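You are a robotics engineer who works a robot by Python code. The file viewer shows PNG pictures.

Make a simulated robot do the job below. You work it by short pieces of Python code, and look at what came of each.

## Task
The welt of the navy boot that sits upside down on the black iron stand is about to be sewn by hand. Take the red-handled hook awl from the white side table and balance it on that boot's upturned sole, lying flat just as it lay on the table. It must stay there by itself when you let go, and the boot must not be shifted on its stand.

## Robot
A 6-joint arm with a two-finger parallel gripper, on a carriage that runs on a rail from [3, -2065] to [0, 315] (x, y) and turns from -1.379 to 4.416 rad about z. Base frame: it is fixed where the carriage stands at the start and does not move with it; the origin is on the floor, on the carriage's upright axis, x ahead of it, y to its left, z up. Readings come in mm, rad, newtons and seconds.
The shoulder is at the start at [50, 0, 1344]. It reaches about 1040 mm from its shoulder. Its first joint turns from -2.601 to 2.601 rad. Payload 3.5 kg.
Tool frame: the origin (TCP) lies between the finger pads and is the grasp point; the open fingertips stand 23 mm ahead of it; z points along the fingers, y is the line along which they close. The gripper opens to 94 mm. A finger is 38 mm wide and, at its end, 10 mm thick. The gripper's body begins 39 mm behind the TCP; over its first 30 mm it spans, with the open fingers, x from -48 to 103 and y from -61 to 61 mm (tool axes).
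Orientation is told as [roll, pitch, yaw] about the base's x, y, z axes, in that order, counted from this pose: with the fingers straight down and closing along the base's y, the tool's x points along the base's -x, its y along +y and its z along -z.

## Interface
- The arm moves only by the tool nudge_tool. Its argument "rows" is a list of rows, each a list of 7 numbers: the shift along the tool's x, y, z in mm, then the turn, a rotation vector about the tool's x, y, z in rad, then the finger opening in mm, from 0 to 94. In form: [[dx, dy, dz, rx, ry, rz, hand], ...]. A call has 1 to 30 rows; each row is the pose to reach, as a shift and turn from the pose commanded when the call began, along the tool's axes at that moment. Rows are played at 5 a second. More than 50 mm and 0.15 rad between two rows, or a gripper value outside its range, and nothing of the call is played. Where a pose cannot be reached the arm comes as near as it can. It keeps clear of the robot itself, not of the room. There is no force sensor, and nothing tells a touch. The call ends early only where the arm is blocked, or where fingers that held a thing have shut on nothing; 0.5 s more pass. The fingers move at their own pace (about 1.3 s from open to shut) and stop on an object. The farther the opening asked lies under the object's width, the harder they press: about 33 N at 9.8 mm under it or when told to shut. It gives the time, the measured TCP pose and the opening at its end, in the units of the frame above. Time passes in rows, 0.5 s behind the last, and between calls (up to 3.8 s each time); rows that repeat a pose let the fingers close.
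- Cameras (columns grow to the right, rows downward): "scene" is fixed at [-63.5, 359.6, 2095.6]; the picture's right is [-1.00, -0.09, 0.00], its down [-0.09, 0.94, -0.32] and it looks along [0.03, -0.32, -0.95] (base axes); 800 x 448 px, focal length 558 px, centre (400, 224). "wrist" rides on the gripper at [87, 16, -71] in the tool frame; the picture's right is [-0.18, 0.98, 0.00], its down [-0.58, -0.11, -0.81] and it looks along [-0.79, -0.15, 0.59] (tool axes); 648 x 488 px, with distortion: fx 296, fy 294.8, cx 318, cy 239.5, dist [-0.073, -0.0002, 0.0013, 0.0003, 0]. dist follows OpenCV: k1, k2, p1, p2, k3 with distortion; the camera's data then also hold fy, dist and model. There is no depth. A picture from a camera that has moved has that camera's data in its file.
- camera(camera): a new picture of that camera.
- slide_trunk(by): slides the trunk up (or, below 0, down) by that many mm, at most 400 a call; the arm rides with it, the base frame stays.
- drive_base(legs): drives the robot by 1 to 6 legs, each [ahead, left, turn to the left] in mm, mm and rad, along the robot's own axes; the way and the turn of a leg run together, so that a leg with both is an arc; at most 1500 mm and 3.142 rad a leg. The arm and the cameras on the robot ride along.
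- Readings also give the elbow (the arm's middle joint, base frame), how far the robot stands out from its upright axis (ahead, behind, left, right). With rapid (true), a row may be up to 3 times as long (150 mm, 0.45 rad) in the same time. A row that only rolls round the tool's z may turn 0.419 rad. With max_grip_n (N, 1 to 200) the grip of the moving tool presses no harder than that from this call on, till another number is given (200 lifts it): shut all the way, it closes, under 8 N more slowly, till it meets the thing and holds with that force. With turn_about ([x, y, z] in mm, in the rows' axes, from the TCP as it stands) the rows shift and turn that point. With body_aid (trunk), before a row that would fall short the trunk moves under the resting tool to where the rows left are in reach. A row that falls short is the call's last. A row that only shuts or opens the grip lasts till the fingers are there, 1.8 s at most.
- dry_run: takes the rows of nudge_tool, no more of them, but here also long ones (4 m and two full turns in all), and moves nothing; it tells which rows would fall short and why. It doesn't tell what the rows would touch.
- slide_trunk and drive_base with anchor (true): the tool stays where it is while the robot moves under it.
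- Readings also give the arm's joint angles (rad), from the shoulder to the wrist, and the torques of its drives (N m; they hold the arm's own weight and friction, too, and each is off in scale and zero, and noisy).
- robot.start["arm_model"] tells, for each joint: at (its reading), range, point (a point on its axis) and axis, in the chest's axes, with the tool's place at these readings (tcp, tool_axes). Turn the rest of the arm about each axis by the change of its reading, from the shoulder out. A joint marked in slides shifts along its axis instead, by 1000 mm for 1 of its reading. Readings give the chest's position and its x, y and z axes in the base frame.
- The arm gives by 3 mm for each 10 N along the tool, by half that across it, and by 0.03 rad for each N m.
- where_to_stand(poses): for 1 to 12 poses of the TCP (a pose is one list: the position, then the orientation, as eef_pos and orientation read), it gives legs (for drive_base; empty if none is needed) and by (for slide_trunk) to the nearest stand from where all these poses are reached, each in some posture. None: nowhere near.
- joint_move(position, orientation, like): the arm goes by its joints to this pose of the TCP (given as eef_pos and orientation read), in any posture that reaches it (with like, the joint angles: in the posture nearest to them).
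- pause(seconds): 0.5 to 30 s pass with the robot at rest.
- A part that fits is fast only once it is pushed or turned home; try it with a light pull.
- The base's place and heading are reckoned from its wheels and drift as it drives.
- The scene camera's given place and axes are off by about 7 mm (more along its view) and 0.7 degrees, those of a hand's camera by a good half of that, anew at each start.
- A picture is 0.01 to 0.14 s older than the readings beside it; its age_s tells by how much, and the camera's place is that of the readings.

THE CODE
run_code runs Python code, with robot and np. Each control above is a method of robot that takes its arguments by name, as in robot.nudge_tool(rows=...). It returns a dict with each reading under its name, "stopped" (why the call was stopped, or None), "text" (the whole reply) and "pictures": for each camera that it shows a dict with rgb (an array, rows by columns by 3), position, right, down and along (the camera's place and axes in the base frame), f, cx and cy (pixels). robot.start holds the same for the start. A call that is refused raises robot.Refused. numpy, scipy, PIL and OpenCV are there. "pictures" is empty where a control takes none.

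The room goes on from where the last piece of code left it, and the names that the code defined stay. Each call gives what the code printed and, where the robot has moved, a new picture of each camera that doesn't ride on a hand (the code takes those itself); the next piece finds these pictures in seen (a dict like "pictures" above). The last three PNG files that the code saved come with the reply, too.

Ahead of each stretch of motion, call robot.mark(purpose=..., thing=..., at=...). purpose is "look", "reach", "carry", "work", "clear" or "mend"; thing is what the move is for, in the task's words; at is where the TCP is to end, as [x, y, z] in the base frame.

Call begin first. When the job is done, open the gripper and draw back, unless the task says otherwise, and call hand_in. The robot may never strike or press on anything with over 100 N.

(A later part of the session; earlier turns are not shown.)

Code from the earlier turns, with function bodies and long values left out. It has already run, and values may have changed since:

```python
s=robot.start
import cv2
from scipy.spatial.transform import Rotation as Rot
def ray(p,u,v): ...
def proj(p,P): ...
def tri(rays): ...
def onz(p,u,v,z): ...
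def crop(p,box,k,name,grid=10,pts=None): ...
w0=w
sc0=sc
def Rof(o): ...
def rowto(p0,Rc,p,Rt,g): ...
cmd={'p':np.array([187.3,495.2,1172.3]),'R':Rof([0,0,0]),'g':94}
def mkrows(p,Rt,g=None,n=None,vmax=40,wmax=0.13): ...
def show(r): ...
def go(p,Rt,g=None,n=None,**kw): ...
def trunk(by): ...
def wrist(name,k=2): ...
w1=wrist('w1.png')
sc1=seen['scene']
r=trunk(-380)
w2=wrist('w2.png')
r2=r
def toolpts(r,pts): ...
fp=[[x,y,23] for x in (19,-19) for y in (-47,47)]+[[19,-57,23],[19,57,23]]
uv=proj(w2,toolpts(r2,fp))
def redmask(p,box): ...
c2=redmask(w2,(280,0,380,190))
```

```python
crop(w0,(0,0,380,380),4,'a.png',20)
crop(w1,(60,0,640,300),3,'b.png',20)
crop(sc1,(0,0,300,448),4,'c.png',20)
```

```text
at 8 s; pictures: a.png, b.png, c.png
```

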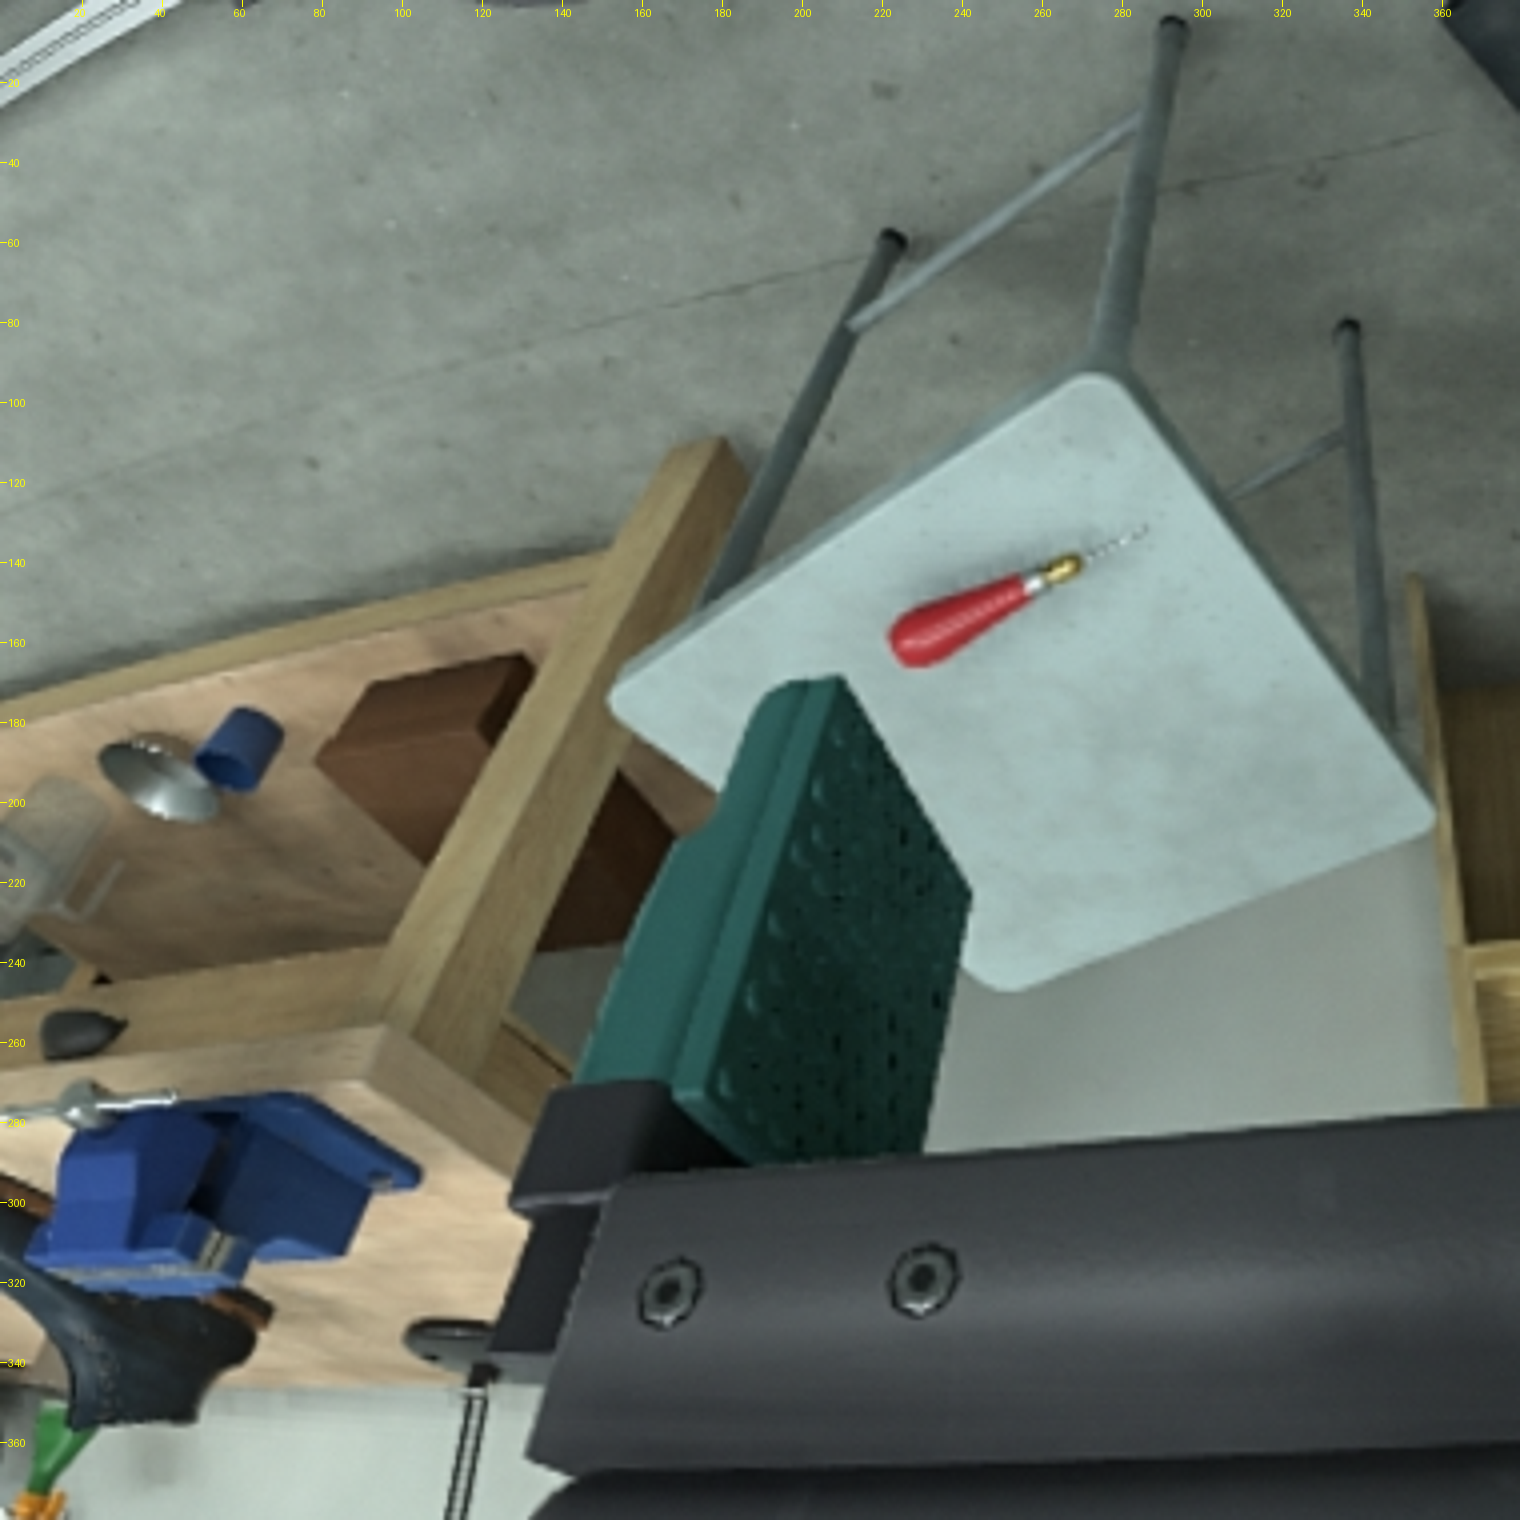

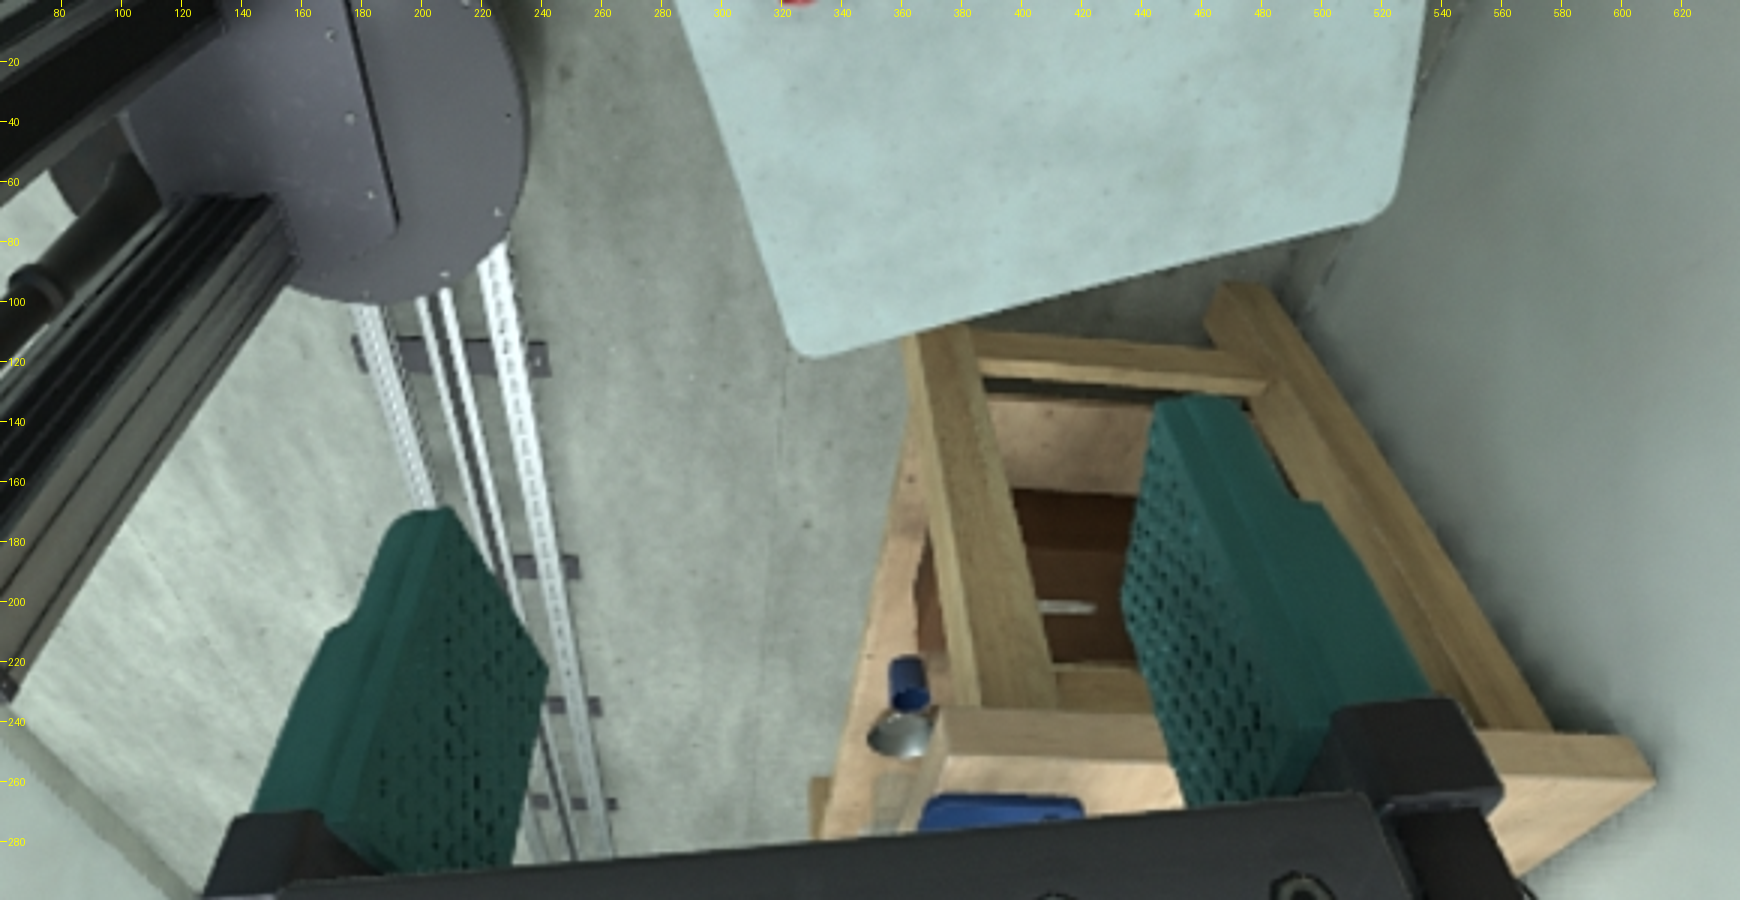

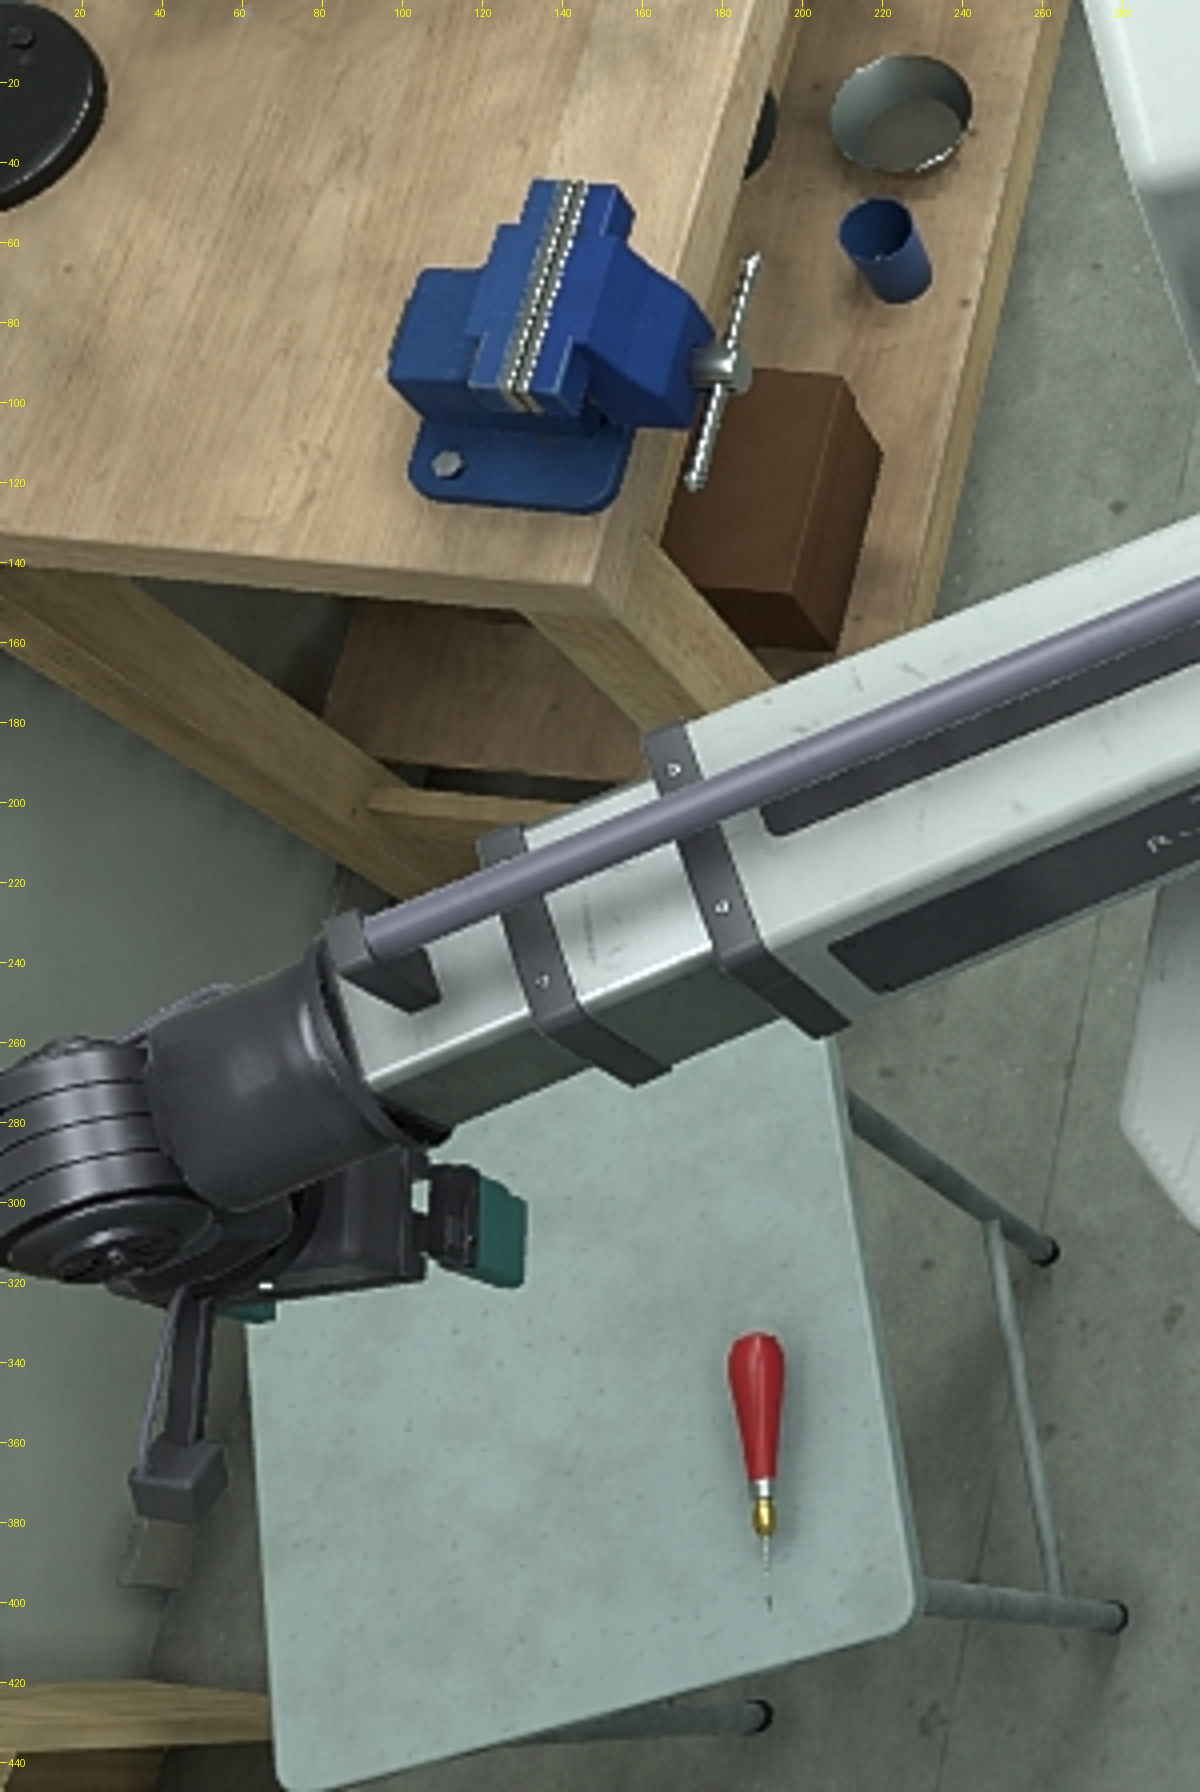

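```python
from scipy.optimize import least_squares
from scipy.ndimage import map_coordinates, gaussian_filter
def edgepts(p,a,b,n=12,hw=3.0):
    g=p['rgb'].astype(float)[...,1:].mean(2); a=np.array(a,float);b=np.array(b,float)
    d=(b-a)/np.linalg.norm(b-a); nn=np.array([-d[1],d[0]]); out=[]
    ts=np.arange(-hw,hw+.01,.1)
    for t in np.linspace(0,1,n):
        c=a+(b-a)*t; pr=0
        for q in (-2,-1,0,1,2):
            P=c+q*d+ts[:,None]*nn; pr=pr+map_coordinates(g,[P[:,1],P[:,0]],order=3,mode='nearest')
        gr=np.abs(np.gradient(gaussian_filter(pr,4))); out.append(c+ts[gr.argmax()]*nn)
    return np.array(out)
# edges: 0 = AD, 1 = AB, 2 = BC, 3 = CD
E=[('w',w0,0,edgepts(w0,(160,167),(262,97),hw=2)),('w',w0,1,edgepts(w0,(158,183),(175,195),4,hw=2)),('w',w0,2,edgepts(w0,(262,244),(350,209))),('w',w0,3,edgepts(w0,(285,103),(352,194),hw=2)),
   ('w',w1,0,edgepts(w1,(287,6),(320,106))),('w',w1,1,edgepts(w1,(340,116),(505,75))),('w',w1,2,edgepts(w1,(533,6),(526,56),6)),
   ('w',w2,0,edgepts(w2,(152,6),(318,272),20)),('w',w2,1,edgepts(w2,(566,255.5),(640,243),6)),
   ('s',sc1,0,edgepts(sc1,(208,268),(226,390),hw=2)),('s',sc0,1,edgepts(sc0,(72,286),(192,255.5))),('s',sc0,2,edgepts(sc0,(60,302),(68,438))),('s',sc1,3,edgepts(sc1,(85,444),(218,409)))]
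PT={'bench':[('w',w0,89.5,269),('w',w1,374,251.3),('s',sc1,147.7,145.3)],
 'blue':[('w',w0,56.5,191.3),('w',w1,362.5,231.8),('s',sc1,218,56.5)],
 'metal':[('w',w0,39,194.3),('w',w1,359,244.8),('s',sc1,224.5,27.5)],
 'box1':[('w',w0,78.3,189.8),('s',sc1,209.7,93.3)],'box2':[('w',w0,119,183),('s',sc1,197,147)],
 'f1':[('w',w0,222.3,59.5),('s',sc1,260.7,312)],'f2':[('w',w0,292.7,7),('s',sc1,277.7,403)],'f3':[('w',w0,336.3,81.3),('s',sc1,189,428)],
 'sp1':[('w',w0,327.5,44),('s',sc1,232,430)],'sp2':[('w',w0,77.5,115),('w',w1,328,174),('s',sc1,278.7,126)],
 'vh':[('w',w0,42.5,273.5),('s',sc1,172.7,119.8)],
 'brass':[('w',w0,265.3,141.6),('s',sc0,190.5,378.8)],'neck':[('w',w0,256.2,146.2),('s',sc0,190,369.3)],'tip':[('w',w0,286.5,131.5),('s',sc0,191.8,402)],
 'b1':[('w',w1,169.8,11.3),('w',w2,108.5,68.3)],'b2':[('w',w1,176,38.8),('w',w2,123.3,102.5)],'b3':[('w',w1,183,64.5),('w',w2,136.7,132.3)]}
def adj(p,c):
    M=np.stack([p['right'],p['down'],p['along']],1); U,_,Vt=np.linalg.svd(M); M=U@Vt
    q=dict(p); q['position']=np.array(p['position'])+M@c[:3]; M2=M@Rot.from_rotvec(c[3:6]).as_matrix()
    q['right'],q['down'],q['along']=M2.T; return q
def rays(p,uv):
    uv=np.array(uv,float).reshape(-1,1,2)
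    K=np.array([[p['f'],0,p['cx']],[0,p.get('fy',p['f']),p['cy']],[0,0,1.]])
    xy=cv2.undistortPointsIter(uv,K,np.array(p.get('dist',np.zeros(5))),None,None,(3,100,1e-9))[:,0]
    return p['along']+xy[:,:1]*p['right']+xy[:,1:]*p['down']
names=list(PT); X0=np.array([tri([ray(p,u,v) for _,p,u,v in PT[n]])[0] for n in names])
fobs=np.array([(209.5,168.8),(445,133.5),(242.3,222.5),(433.3,199)])
def res(x):
    cw,cs_=x[:6],x[6:12]; zt,th=x[12:14]; off=x[14:18]; hwid=x[18]; X=x[19:].reshape(-1,3)
    C={'w':cw,'s':cs_}; o=[cw[:3]/2.5,cw[3:]/0.005,cs_[:3]/6,cs_[3:]/0.008,[(hwid-18)/2]]
    for k,p,e,uv in E:
        q=adj(p,C[k]); d=rays(q,uv); t=(zt-q['position'][2])/d[:,2]; P=q['position']+d*t[:,None]
        a=th+(e%2)*np.pi/2; o.append((P[:,0]*np.cos(a)+P[:,1]*np.sin(a)-off[e])/(t/p['f'])/1.0)
    for n,Xi in zip(names,X):
        for k,p,u,v in PT[n]: o.append((proj(adj(p,C[k]),Xi)[0]-[u,v])/0.6)
        if n[:2]=='sp': o.append([Xi[2]/1.])
    o.append(((proj(adj(w2,cw),toolpts(r2,[[xx,y,23] for xx in (hwid,-hwid) for y in (-47,47)]))-fobs)/1.5).ravel())
    return np.concatenate(o)
th=0.35; A=np.array([495,12]);Cc=np.array([700,505])
u_=np.array([np.cos(th),np.sin(th)]);v_=np.array([-np.sin(th),np.cos(th)])
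x0=np.r_[np.zeros(12),690,th,A@u_,A@v_,Cc@u_,Cc@v_,18,X0.ravel()]
so=least_squares(res,x0,loss='soft_l1',x_scale='jac')
x=so.x; sd=np.sqrt(np.diag(np.linalg.inv(so.jac.T@so.jac)))
print(x[:19]);print(sd[:19]);print('rms',np.sqrt((so.fun**2).mean()))
for n,Xi in zip(names,x[19:].reshape(-1,3)):print(n,Xi)
print(so.fun[-8:]); print(np.round(so.fun,1))
CW,CS=x[:6].copy(),x[6:12].copy()
```

```text
[  -4.877   -0.354   -0.664   -0.001   -0.001    0.001    2.802   -0.493
    5.405    0.001   -0.008   -0.004  695.491    0.36   460.192 -168.395
  837.428  229.044   17.909]
[0.475 0.409 0.827 0.001 0.002 0.002 3.288 3.848 2.956 0.002 0.002 0.003
 0.838 0.003 0.526 1.355 0.777 1.447 0.439]
rms 0.4638749906433423
bench [ 613.51  -201.309  873.146]
blue [ 753.016 -849.19   311.729]
metal [  766.384 -1000.465   286.102]
box1 [ 728.503 -657.347  365.885]
box2 [ 728.953 -440.888  370.971]
f1 [505.677  42.287   1.144]
f2 [389.262 358.475 -10.709]
f3 [687.834 472.218  -9.14 ]
sp1 [532.585 461.977   0.031]
sp2 [ 571.113 -743.289    0.028]
vh [ 544.009 -251.521  921.158]
brass [453.164 323.474 702.609]
neck [457.478 301.952 707.288]
tip [437.812 375.197 703.181]
b1 [ 37.517  70.841 242.363]
b2 [ 35.115  -7.664 240.271]
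b3 [ 36.498 -85.496 242.675]
[ 0.047  0.19  -0.058 -0.274 -0.002  0.028  0.401 -0.064]
[-2.  -0.1 -0.3 -0.2 -0.3  0.1  0.5 -0.1  0.9  0.1 -1.  -0.5 -0.   0.1
  0.  -0.1 -0.1 -0.  -0.1 -0.1 -0.3 -0.2 -0.2 -0.2 -0.2 -0.1  0.1  0.1
  0.1  0.3  0.1  0.1  0.1 -0.1 -0.1 -0.2 -0.1 -0.2 -0.4 -0.2 -0.1  0.1
  0.  -0.   0.1  0.2  0.2  0.2  0.2  0.1  0.2  0.1  0.2 -1.  -0.9 -0.9
 -0.7 -0.7 -0.6 -0.3 -0.7 -0.9 -0.8 -0.6 -0.7  0.2  0.2  0.1  0.  -0.1
  0.2  0.2  0.2  0.1  0.5  0.5  0.7  0.2  0.2  0.2  0.3  0.1  0.2 -0.1
  0.1  0.1 -0.1 -0.  -0.1 -0.1  0.1  0.3  0.4  0.   0.3  0.7  0.7  0.7
  0.4  0.3  0.3  0.3  0.4  0.  -0.3 -0.4 -0.7 -0.1 -0.7 -0.1  0.  -0.
  0.  -0.  -0.1 -0.1 -0.  -0.1 -0.1 -0.1 -0.1  0.2  0.1  0.2  0.1  0.1
  0.1  0.1  0.2  0.1  0.  -0.1  0.  -0.3 -0.1 -0.1 -0.1 -0.1 -0.2 -0.2
  0.   0.1 -0.  -0.1 -0.1 -0.1 -0.  -0.2 -0.1 -0.1 -0.1 -0.  -0.1 -0.1
 -0.3 -0.2 -0.3 -2.2  0.5  1.1 -0.8  0.3  0.3 -0.5  0.2  1.2 -0.2  0.4
  0.2 -0.7  0.4  2.3 -0.4  0.5  0.2 -0.5 -0.6 -0.7  0.1 -1.  -1.4 -2.5
  0.2 -0.  -0.  -0.   0.   0.   0.   0.   0.   0.3  0.2  0.2 -0.2  1.1
 -0.2  0.  -0.9  0.  -0.8 -0.3  1.2 -0.2 -0.1  0.2  0.   0.2  0.2  0.3
 -0.1  0.2  0.1  0.2 -0.1  0.2  0.1  0.2 -0.1  0.5  0.3  0.5 -0.3 -0.2
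 -0.2  0.2  0.2  0.4  0.3 -0.3 -0.2  0.   0.  -0.  -0.   0.   0.2 -0.1
 -0.3 -0.   0.   0.4 -0.1]
at 8 s; pictures: none, as the robot has not moved
```

```python
def contour(p,box,thr=None):
    a=p['rgb'].astype(float); k=4
    a=cv2.resize(a,None,fx=k,fy=k,interpolation=cv2.INTER_CUBIC)
    f=(a[...,0]-a[...,1])/(a[...,0]+a[...,1]+1)
    m=(f>(0.13 if thr is None else thr)).astype(np.uint8)
    mm=np.zeros_like(m); mm[box[1]*k:box[3]*k,box[0]*k:box[2]*k]=1; m*=mm
    c=max(cv2.findContours(m,cv2.RETR_EXTERNAL,cv2.CHAIN_APPROX_NONE)[0],key=len)[:,0].astype(float)
    return (c+.5)/k-.5
c2=contour(w2,(280,0,380,190)); c0=contour(w0,(210,130,270,175)); cs=contour(sc0,(170,320,210,372))
S=np.array([0,.04,.1,.2,.3,.6,1.0]); ph=np.linspace(0,2*np.pi,72,endpoint=False)
def hmodel(x):
    B=x[:3]; az,el,L,e=x[3:7]; rr=x[7:]
    a=np.array([np.cos(az)*np.cos(el),np.sin(az)*np.cos(el),np.sin(el)]); l=np.array([-np.sin(az),np.cos(az),0]); u=np.cross(a,l)
    return np.concatenate([B+a*L*s_+r_*(np.outer(np.cos(ph),l)+e*np.outer(np.sin(ph),u)) for s_,r_ in zip(S,rr)])
an=np.linspace(0,2*np.pi,120,endpoint=False); D=np.stack([np.cos(an),np.sin(an)],1)
V=[(adj(w2,CW),c2),(adj(w0,CW),c0),(adj(sc0,CS),cs)]
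def hres(x):
    M=hmodel(x[:-4]); o=[x[-4:]/0.15]
    for i,(q,c) in enumerate(V):
        sh=0 if i==0 else x[-4:][2*i-2:2*i]
        o.append(((proj(q,M)+sh)@D.T).max(0)-(c@D.T).max(0))
    return np.concatenate(o)
so=least_squares(hres,np.r_[477,217,712,1.81,-.08,88,1,7,12,15,17,17,13,9,0,0,0,0],loss='soft_l1',x_scale='jac')
print(so.x,np.sqrt((so.fun**2).mean())); H=so.x[:-4]
crop(w2,(260,0,400,190),6,'a.png',10,proj(V[0][0],hmodel(H))[::3])
crop(w0,(210,115,300,180),12,'b.png',10,proj(V[1][0],hmodel(H))[::3])
```

```text
[477.627 219.701 718.415   1.813  -0.109  87.283   0.857  -0.     10.57
  13.304  15.823  15.847   5.342   8.143  -1.216  -0.008   0.178  -0.79 ] 0.5964275214830752
at 8 s; pictures: a.png, b.png
```

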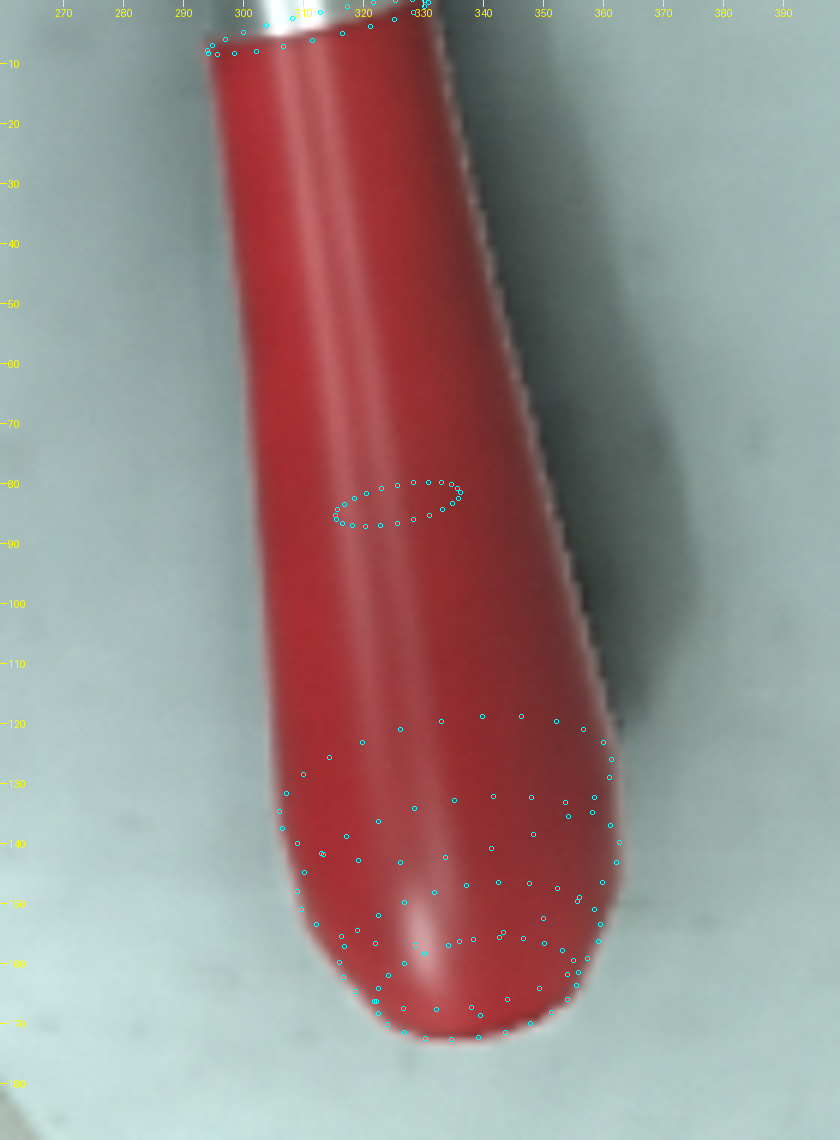

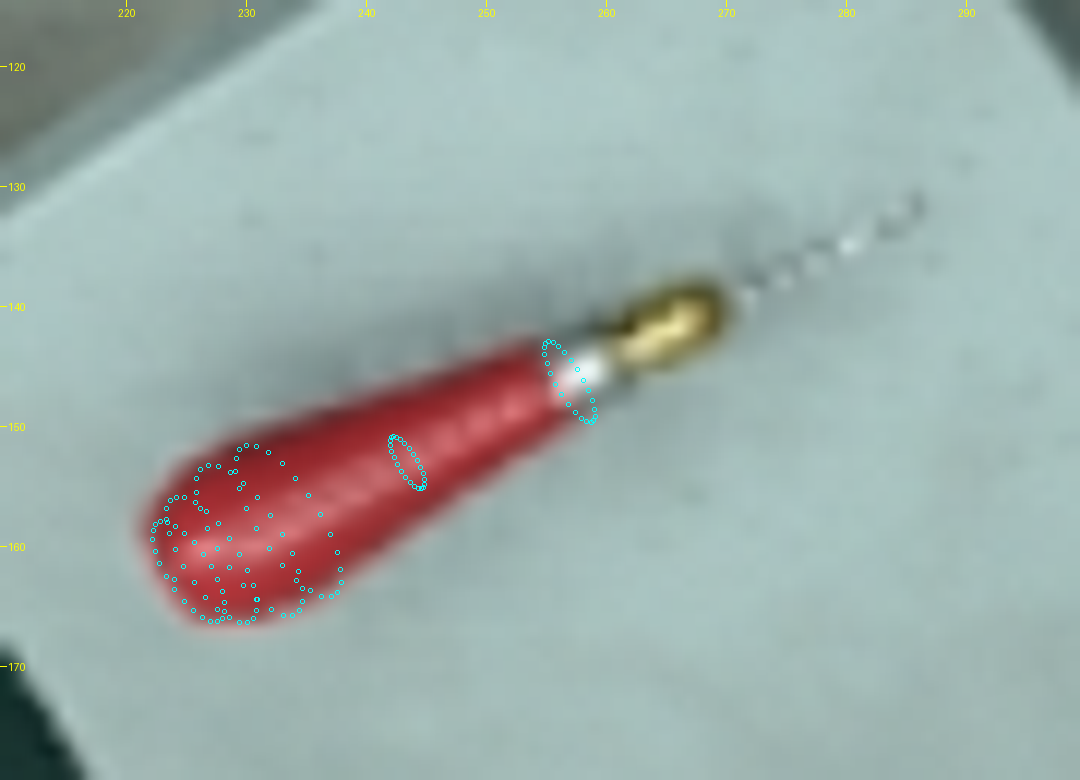

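```python
robot.mark(purpose='reach',thing='red-handled hook awl',at=[469,252,726])
r3=trunk(-65.5)
w3=wrist('w3.png')
print({k:v for k,v in w3.items() if k!='rgb'})
```

```text
{'stopped': None, 'time': 9.8, 'eef_pos': [467.9, 252.0, 727.8], 'orientation': [-0.002, 0.001, -1.328], 'finger_gap': 93.9, 'joint angles': [-0.543, 0.0, 0.044, 0.044, 0.002, -1.573, 1.871], 'joint torques': [0.05, 0.02, -0.02, 0.01, 0.05, 0.02, 0.0], 'robot x, y, heading': [1.8, -0.9, 0.002], 'trunk travel left (down, up)': [-423.0, 547.0]}
{'position': array([462.2, 339. , 798. ]), 'right': array([ 0.998,  0.058, -0.003]), 'down': array([ 0.037, -0.592,  0.805]), 'along': array([ 0.045, -0.804, -0.593]), 'f': 296.0, 'cx': 318.0, 'cy': 239.5, 'fy': 294.8, 'dist': array([-0.073, -0.   ,  0.001,  0.   ,  0.   ]), 'model': 'radial', 'age_s': 0.028}
at 10 s; pictures: scene, w3.png
```

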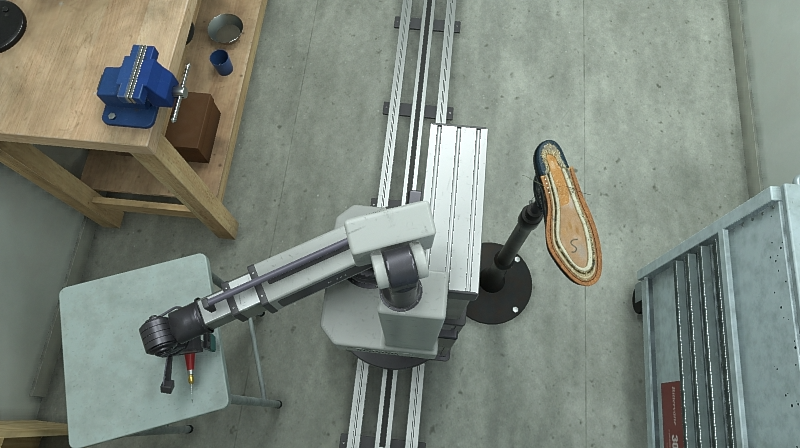

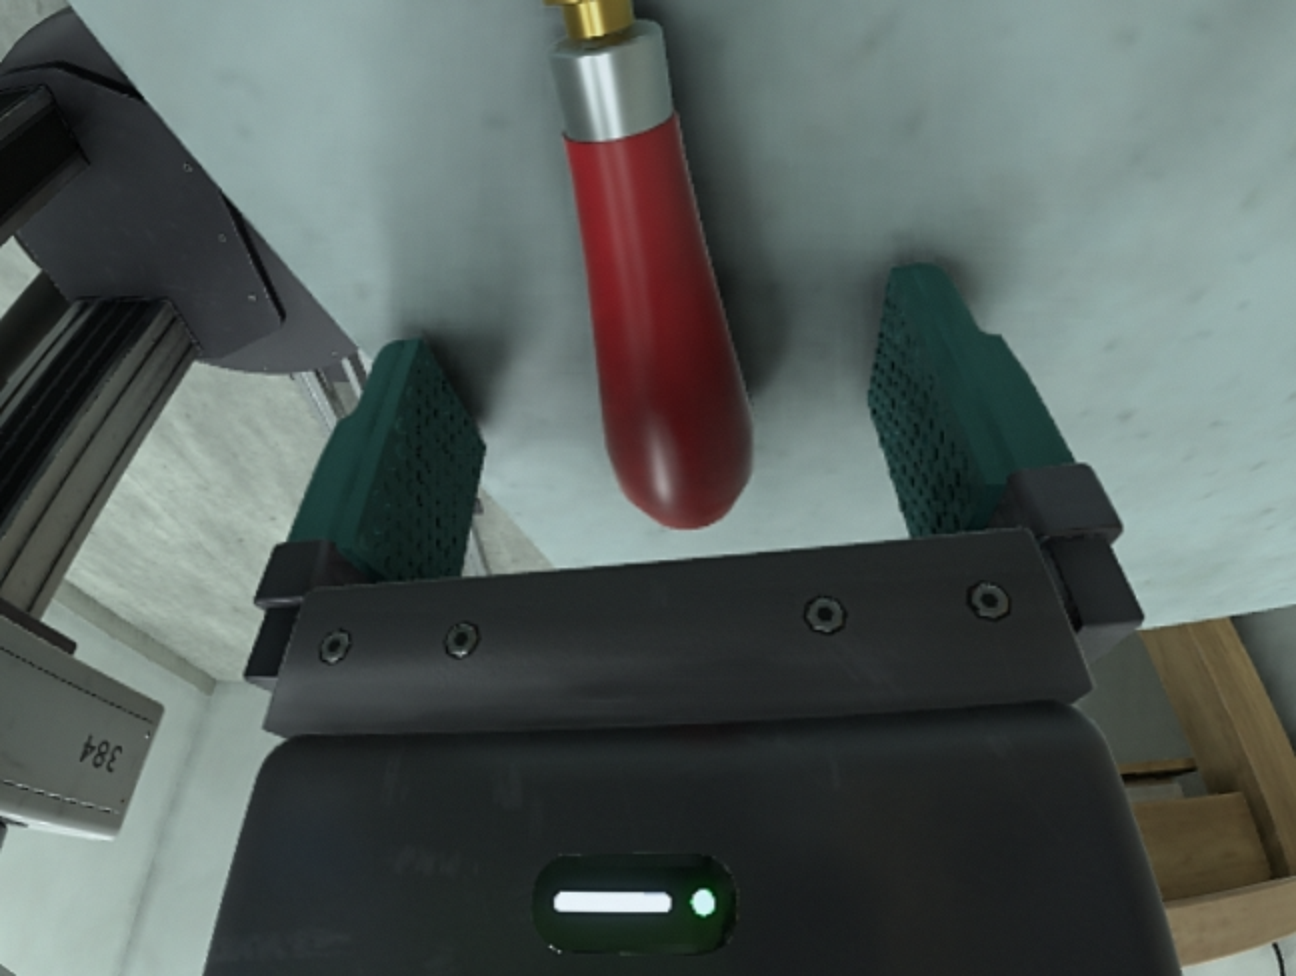

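```python
# camera in the tool frame, averaged over readings
Ms=[];
for p,rr in ((w0,s),(w2,r2),(w3,r3)):
    Rt=Rof(rr['orientation']); Ms.append(Rt.T@np.stack([p['right'],p['down'],p['along']],1)); print(Rt.T@(p['position']-np.array(rr['eef_pos'])))
U,_,Vt=np.linalg.svd(np.mean(Ms,0)); MC=U@Vt; PC=np.array([87,16,-71.])
def camat(p,pos,Rt,c=None):
    q=dict(p); q['position']=np.array(pos,float)+Rt@PC; q['right'],q['down'],q['along']=(Rt@MC).T
    return adj(q,CW if c is None else c)
Rg=Rof(r3['orientation']); P3=np.array([467.4,252.1,726.5]); P2=P3+[0,0,65.5]
c3=contour(w3,(270,40,390,275),0.08)
S=np.array([0,.03,.07,.13,.2,.27,1.0])
V=[(camat(w3,P3,Rg),c3),(camat(w2,P2,Rg),c2),(adj(w0,CW),c0),(adj(sc0,CS),cs)]
def hres(x):
    M=hmodel(x[:-4]); o=[x[-4:]/0.15]
    for i,(q,c) in enumerate(V):
        sh=0 if i<2 else x[-4:][2*i-4:2*i-2]
        o.append(((proj(q,M)+sh)@D.T).max(0)-(c@D.T).max(0)-0.4)
    return np.concatenate(o)
so=least_squares(hres,np.r_[477,217,712,1.81,-.08,88,1,7,11,14,16,17,16.5,9,0,0,0,0],loss='soft_l1',x_scale='jac')
print(so.x,np.sqrt((so.fun**2).mean())); H=so.x[:-4]
print('butt in tool',Rg.T@(H[:3]-P3))
crop(w3,(250,0,400,280),5,'a.png',10,np.r_[proj(V[0][0],hmodel(H))[::3]])
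crop(w3,(250,0,400,280),5,'b.png',10)
e=edgepts(w3,(40,8),(170,170)); q=V[0][0]; d=rays(q,e)
e2=E[7][3]; q2=V[1][0]; d2=rays(q2,e2)
for zt in (690,693,696,699):
    f=lambda q,d:((q['position']+d*((zt-q['position'][2])/d[:,2])[:,None])[:,:2]@[np.cos(.36),np.sin(.36)])
    print(zt,f(q,d)[[0,5,11]],f(q2,d2)[[0,5,11]])
```

```text
[ 86.699  15.633 -70.118]
[ 86.986  17.055 -72.447]
[ 85.889  15.243 -70.145]
[477.425 217.113 716.076   1.809  -0.123  89.04    0.741   0.567  10.394
  12.38    7.919  15.896  16.012   8.682  -0.642   0.701  -0.325  -0.19 ] 0.6580887547556177
butt in tool [-36.382   1.34   10.385]
690 [456.163 456.201 454.675] [457.012 457.002 457.207]
693 [458.722 458.759 457.275] [458.589 458.578 458.78 ]
696 [461.282 461.317 459.876] [460.165 460.155 460.353]
699 [463.841 463.875 462.476] [461.742 461.732 461.926]
at 10 s; pictures: a.png, b.png
```

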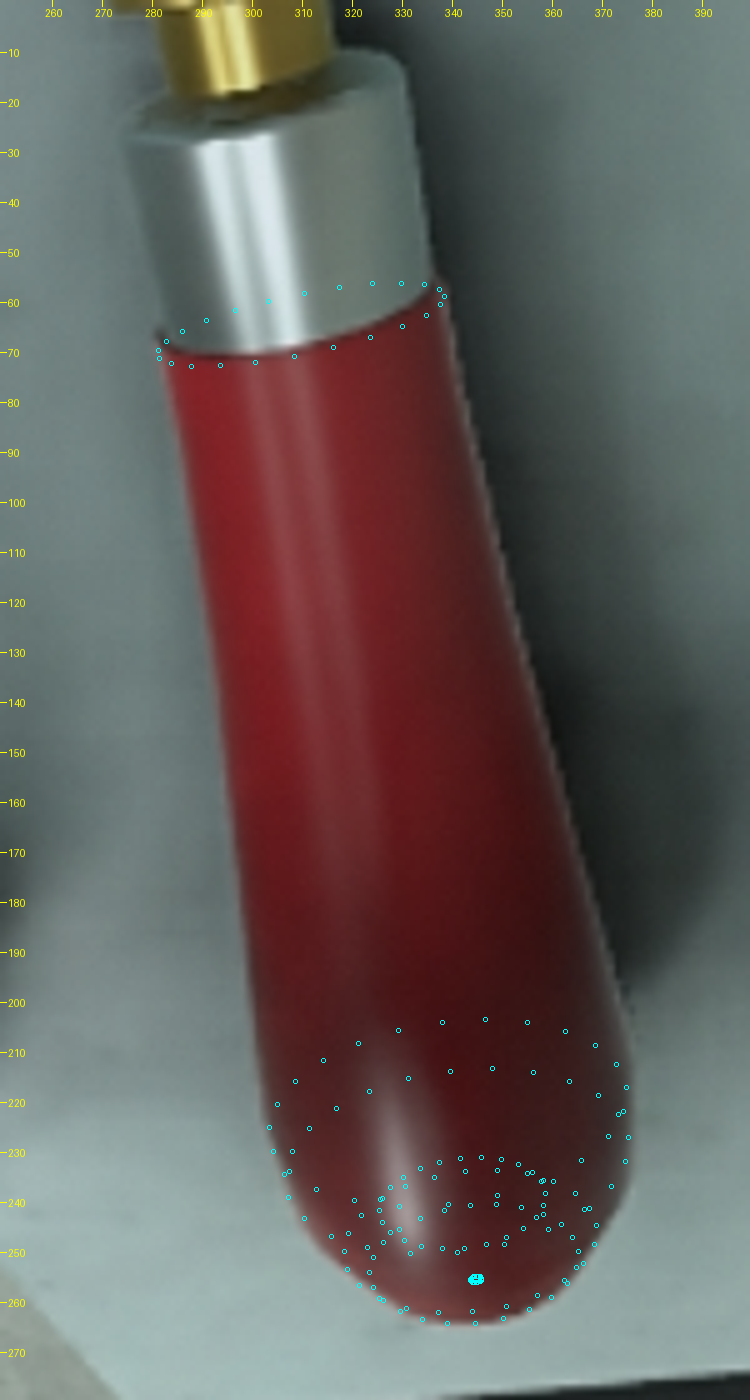

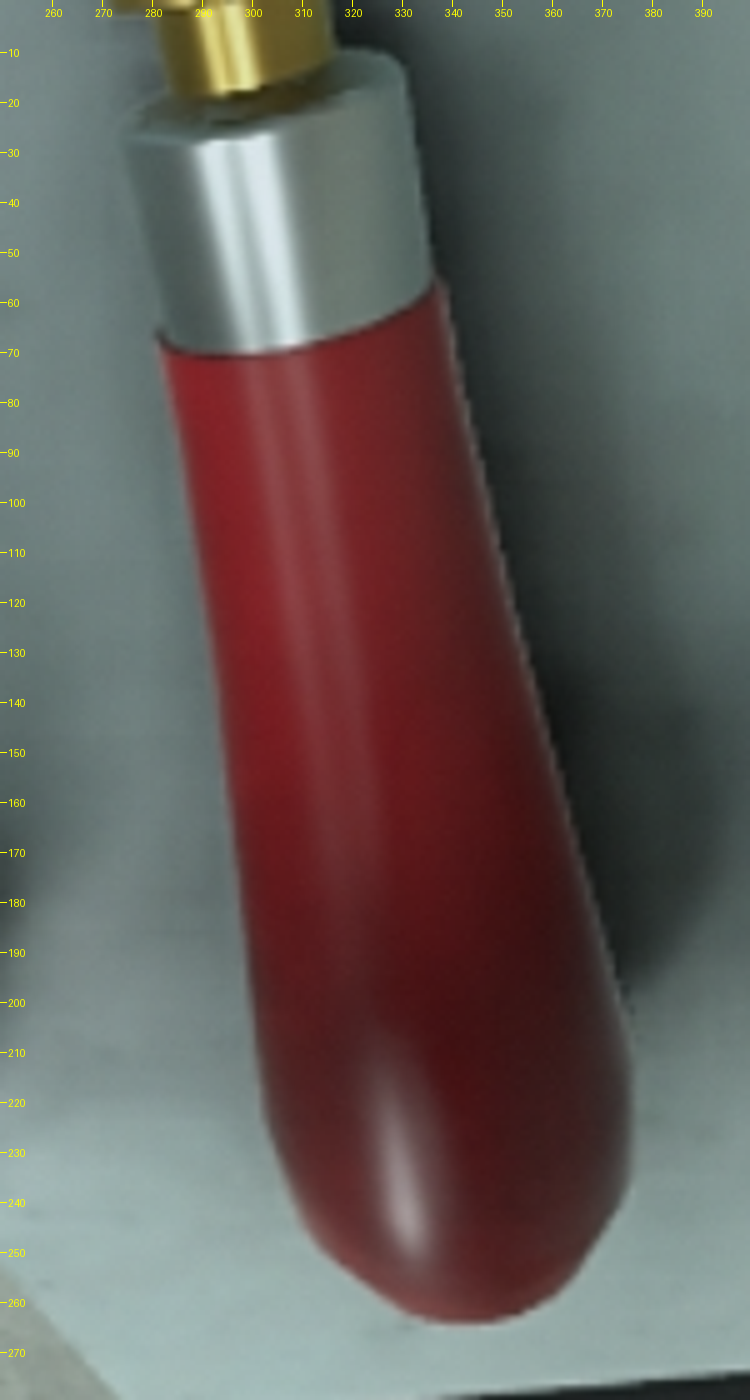

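```python
tgt=cmd['p']+cmd['R']@np.array([-3,1.3,0])
robot.mark(purpose='reach',thing='red-handled hook awl',at=[float(v) for v in tgt])
r4=robot.nudge_tool(rows=[[-1.5,.65,0,0,0,0,50],[-3,1.3,0,0,0,0,50],[-3,1.3,0,0,0,0,0]],max_grip_n=22)
cmd.update(p=tgt,g=0); show(r4)
w4=wrist('w4.png')
```

```text
{'stopped': None, 'time': 12.6, 'eef_pos': [469.9, 250.8, 726.1], 'orientation': [-0.001, 0.001, -1.331], 'finger_gap': 31.5, 'joint angles': [-0.538, 0.0, 0.044, 0.044, 0.003, -1.573, 1.866], 'joint torques': [0.04, 0.03, -0.12, -0.08, 0.02, -0.02, 0.01], 'robot x, y, heading': [1.8, -0.9, 0.002], 'trunk travel left (down, up)': [-423.0, 547.0]}
at 13 s; pictures: scene, w4.png
```

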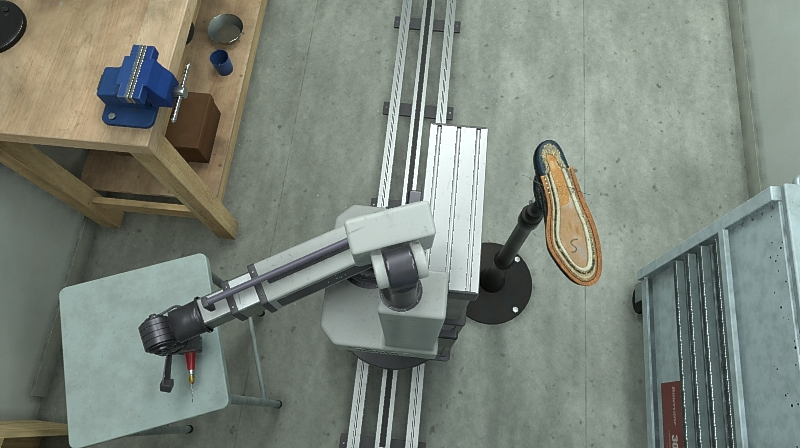

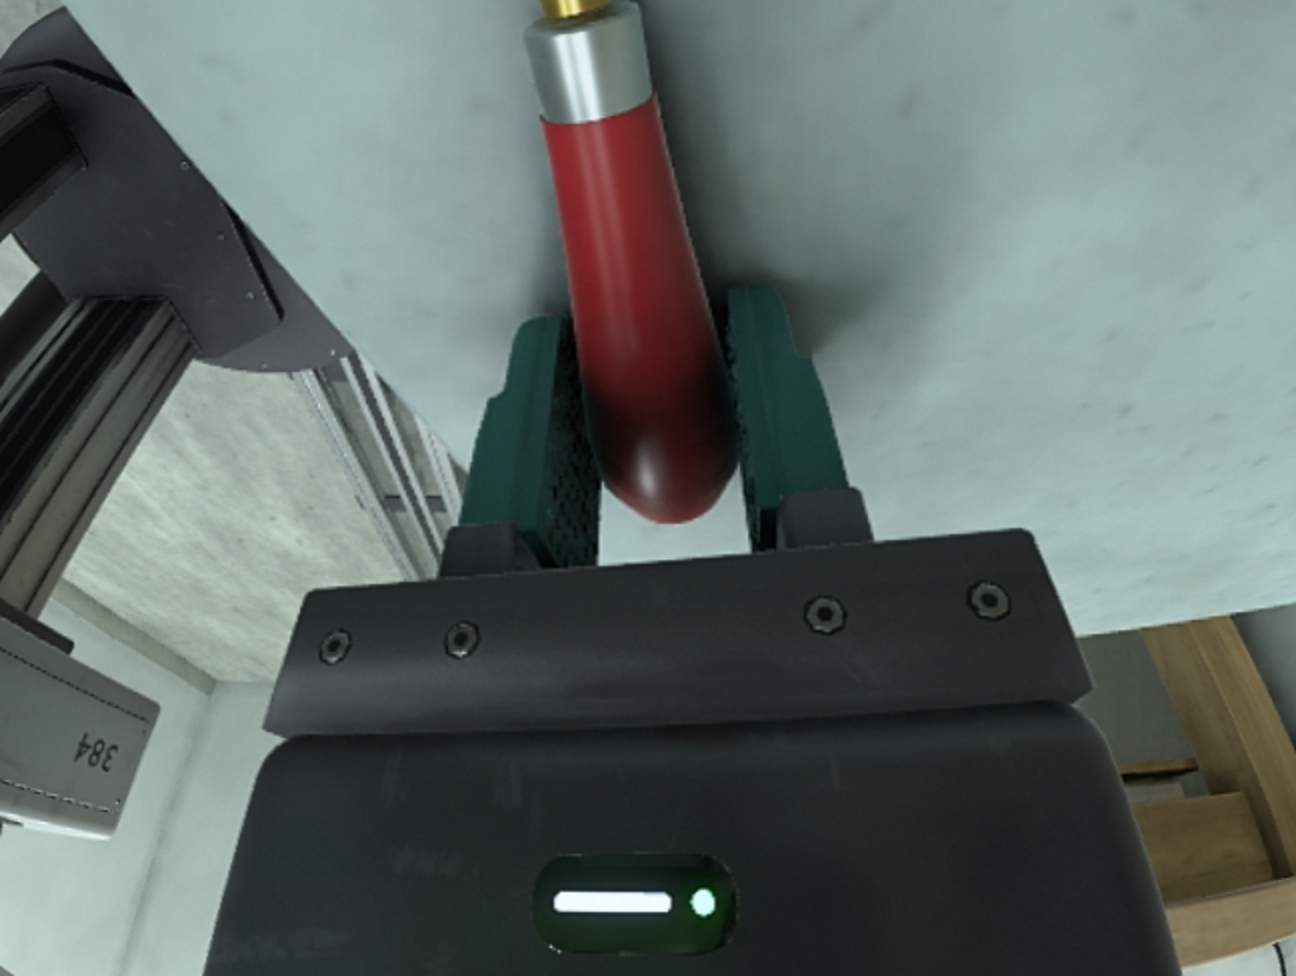

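```python
robot.mark(purpose='carry',thing='red-handled hook awl',at=[469,250,1126])
r5=trunk(400)
w5=wrist('w5.png')
q=adj(sc0,CS)
print(onz(q,493,284,10), tri([ray(q,529,216),ray(adj(w1,CW),72,95)]))
for z in (900,950,1000,1050): print(z,onz(q,555,176,z),onz(q,573,240,z))
```

```text
{'stopped': None, 'time': 17.5, 'eef_pos': [469.7, 249.8, 1125.6], 'orientation': [-0.003, 0.001, -1.331], 'finger_gap': 31.5, 'joint angles': [-0.538, 0.0, 0.044, 0.044, 0.002, -1.573, 1.866], 'joint torques': [0.44, 0.02, -0.2, -0.19, 0.07, 0.01, -0.03], 'robot x, y, heading': [1.8, -0.9, 0.002], 'trunk travel left (down, up)': [-823.0, 147.0]}
[-357.987 -147.196   10.   ] (array([-461.51 , -294.568,  188.978]), [69.5982106276471, 69.5982106276471])
900 [-365.074 -201.171  900.   ] [-406.212  -48.781  900.   ]
950 [-352.518 -177.725  950.   ] [-391.929  -31.735  950.   ]
1000 [-339.963 -154.28  1000.   ] [-377.646  -14.689 1000.   ]
1050 [-327.407 -130.835 1050.   ] [-363.362    2.357 1050.   ]
at 17 s; pictures: scene, w5.png
```

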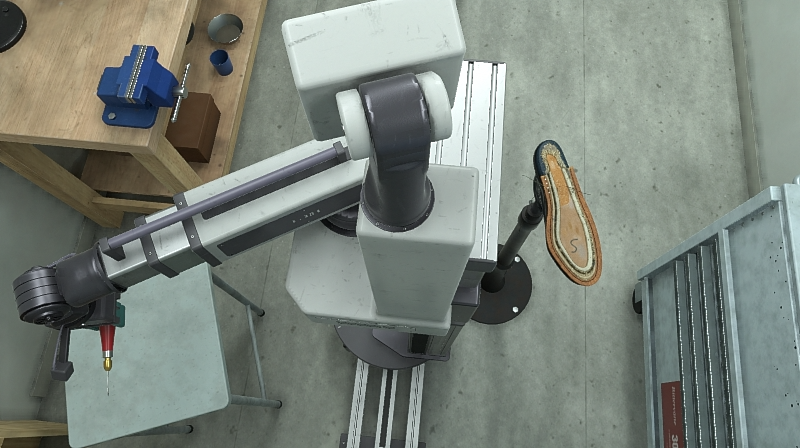

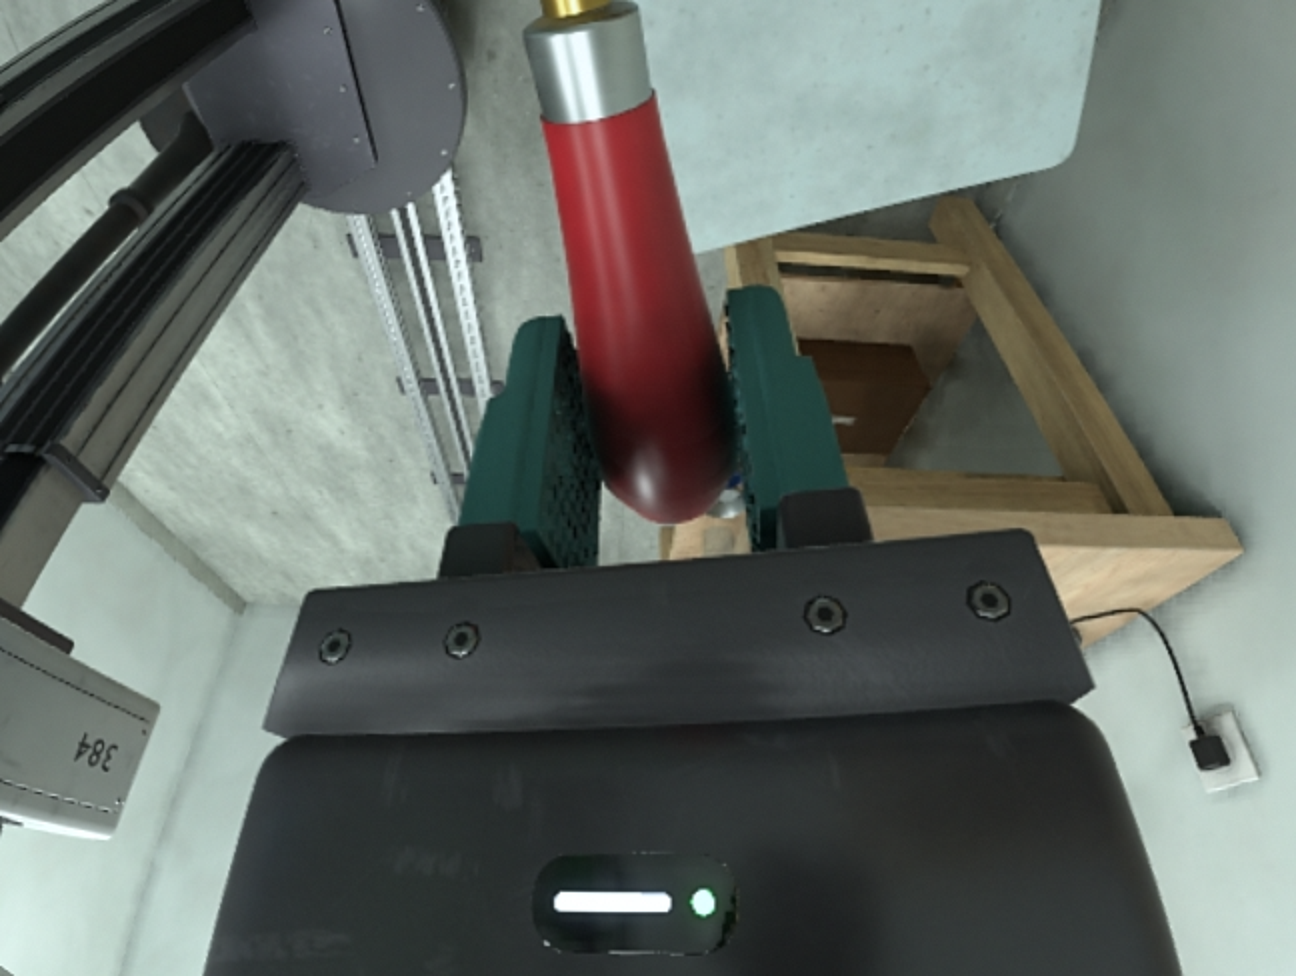

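```python
sc5=seen['scene']
robot.mark(purpose='carry',thing='red-handled hook awl',at=[385,-87,1126])
r6=robot.drive_base(legs=[[0,280,0],[0,0,-1.25]]); show(r6); print(r6['text'])
w6=wrist('w6.png')
crop(sc5,(85,315,135,405),10,'a.png')
```

```text
{'stopped': None, 'time': 22.4, 'eef_pos': [386.4, -84.3, 1125.8], 'orientation': [-0.001, -0.002, -2.577], 'finger_gap': 31.5, 'joint angles': [-0.539, 0.0, 0.044, 0.044, -0.003, -1.571, 1.868], 'joint torques': [-0.57, 0.02, -0.15, 0.22, -0.04, 0.0, 0.04], 'robot x, y, heading': [-3.3, 281.3, -1.249], 'trunk travel left (down, up)': [-823.0, 147.0]}
time: 22.4
eef_pos: [386.4, -84.3, 1125.8]
orientation: [-0.001, -0.002, -2.577]
finger_gap: 31.5
joint angles: [-0.539, 0.0, 0.044, 0.044, -0.003, -1.571, 1.868]
joint torques: [-0.57, 0.02, -0.15, 0.22, -0.04, 0.0, 0.04]
elbow: [310.5, -17.2, 1299.4]
trunk travel left (down, up): [-823.0, 147.0]
robot x, y, heading: [-3.3, 281.3, -1.249]
stands out: [2464.0, 270.0, 366.0, 922.0]
chest position: [0.4, 281.0, 1298.6]
chest axes: [[0.3171, -0.9484, -0.0001], [0.9484, 0.3171, 0.0], [0.0, -0.0001, 1.0]]
at 22 s; pictures: scene, w6.png, a.png
```

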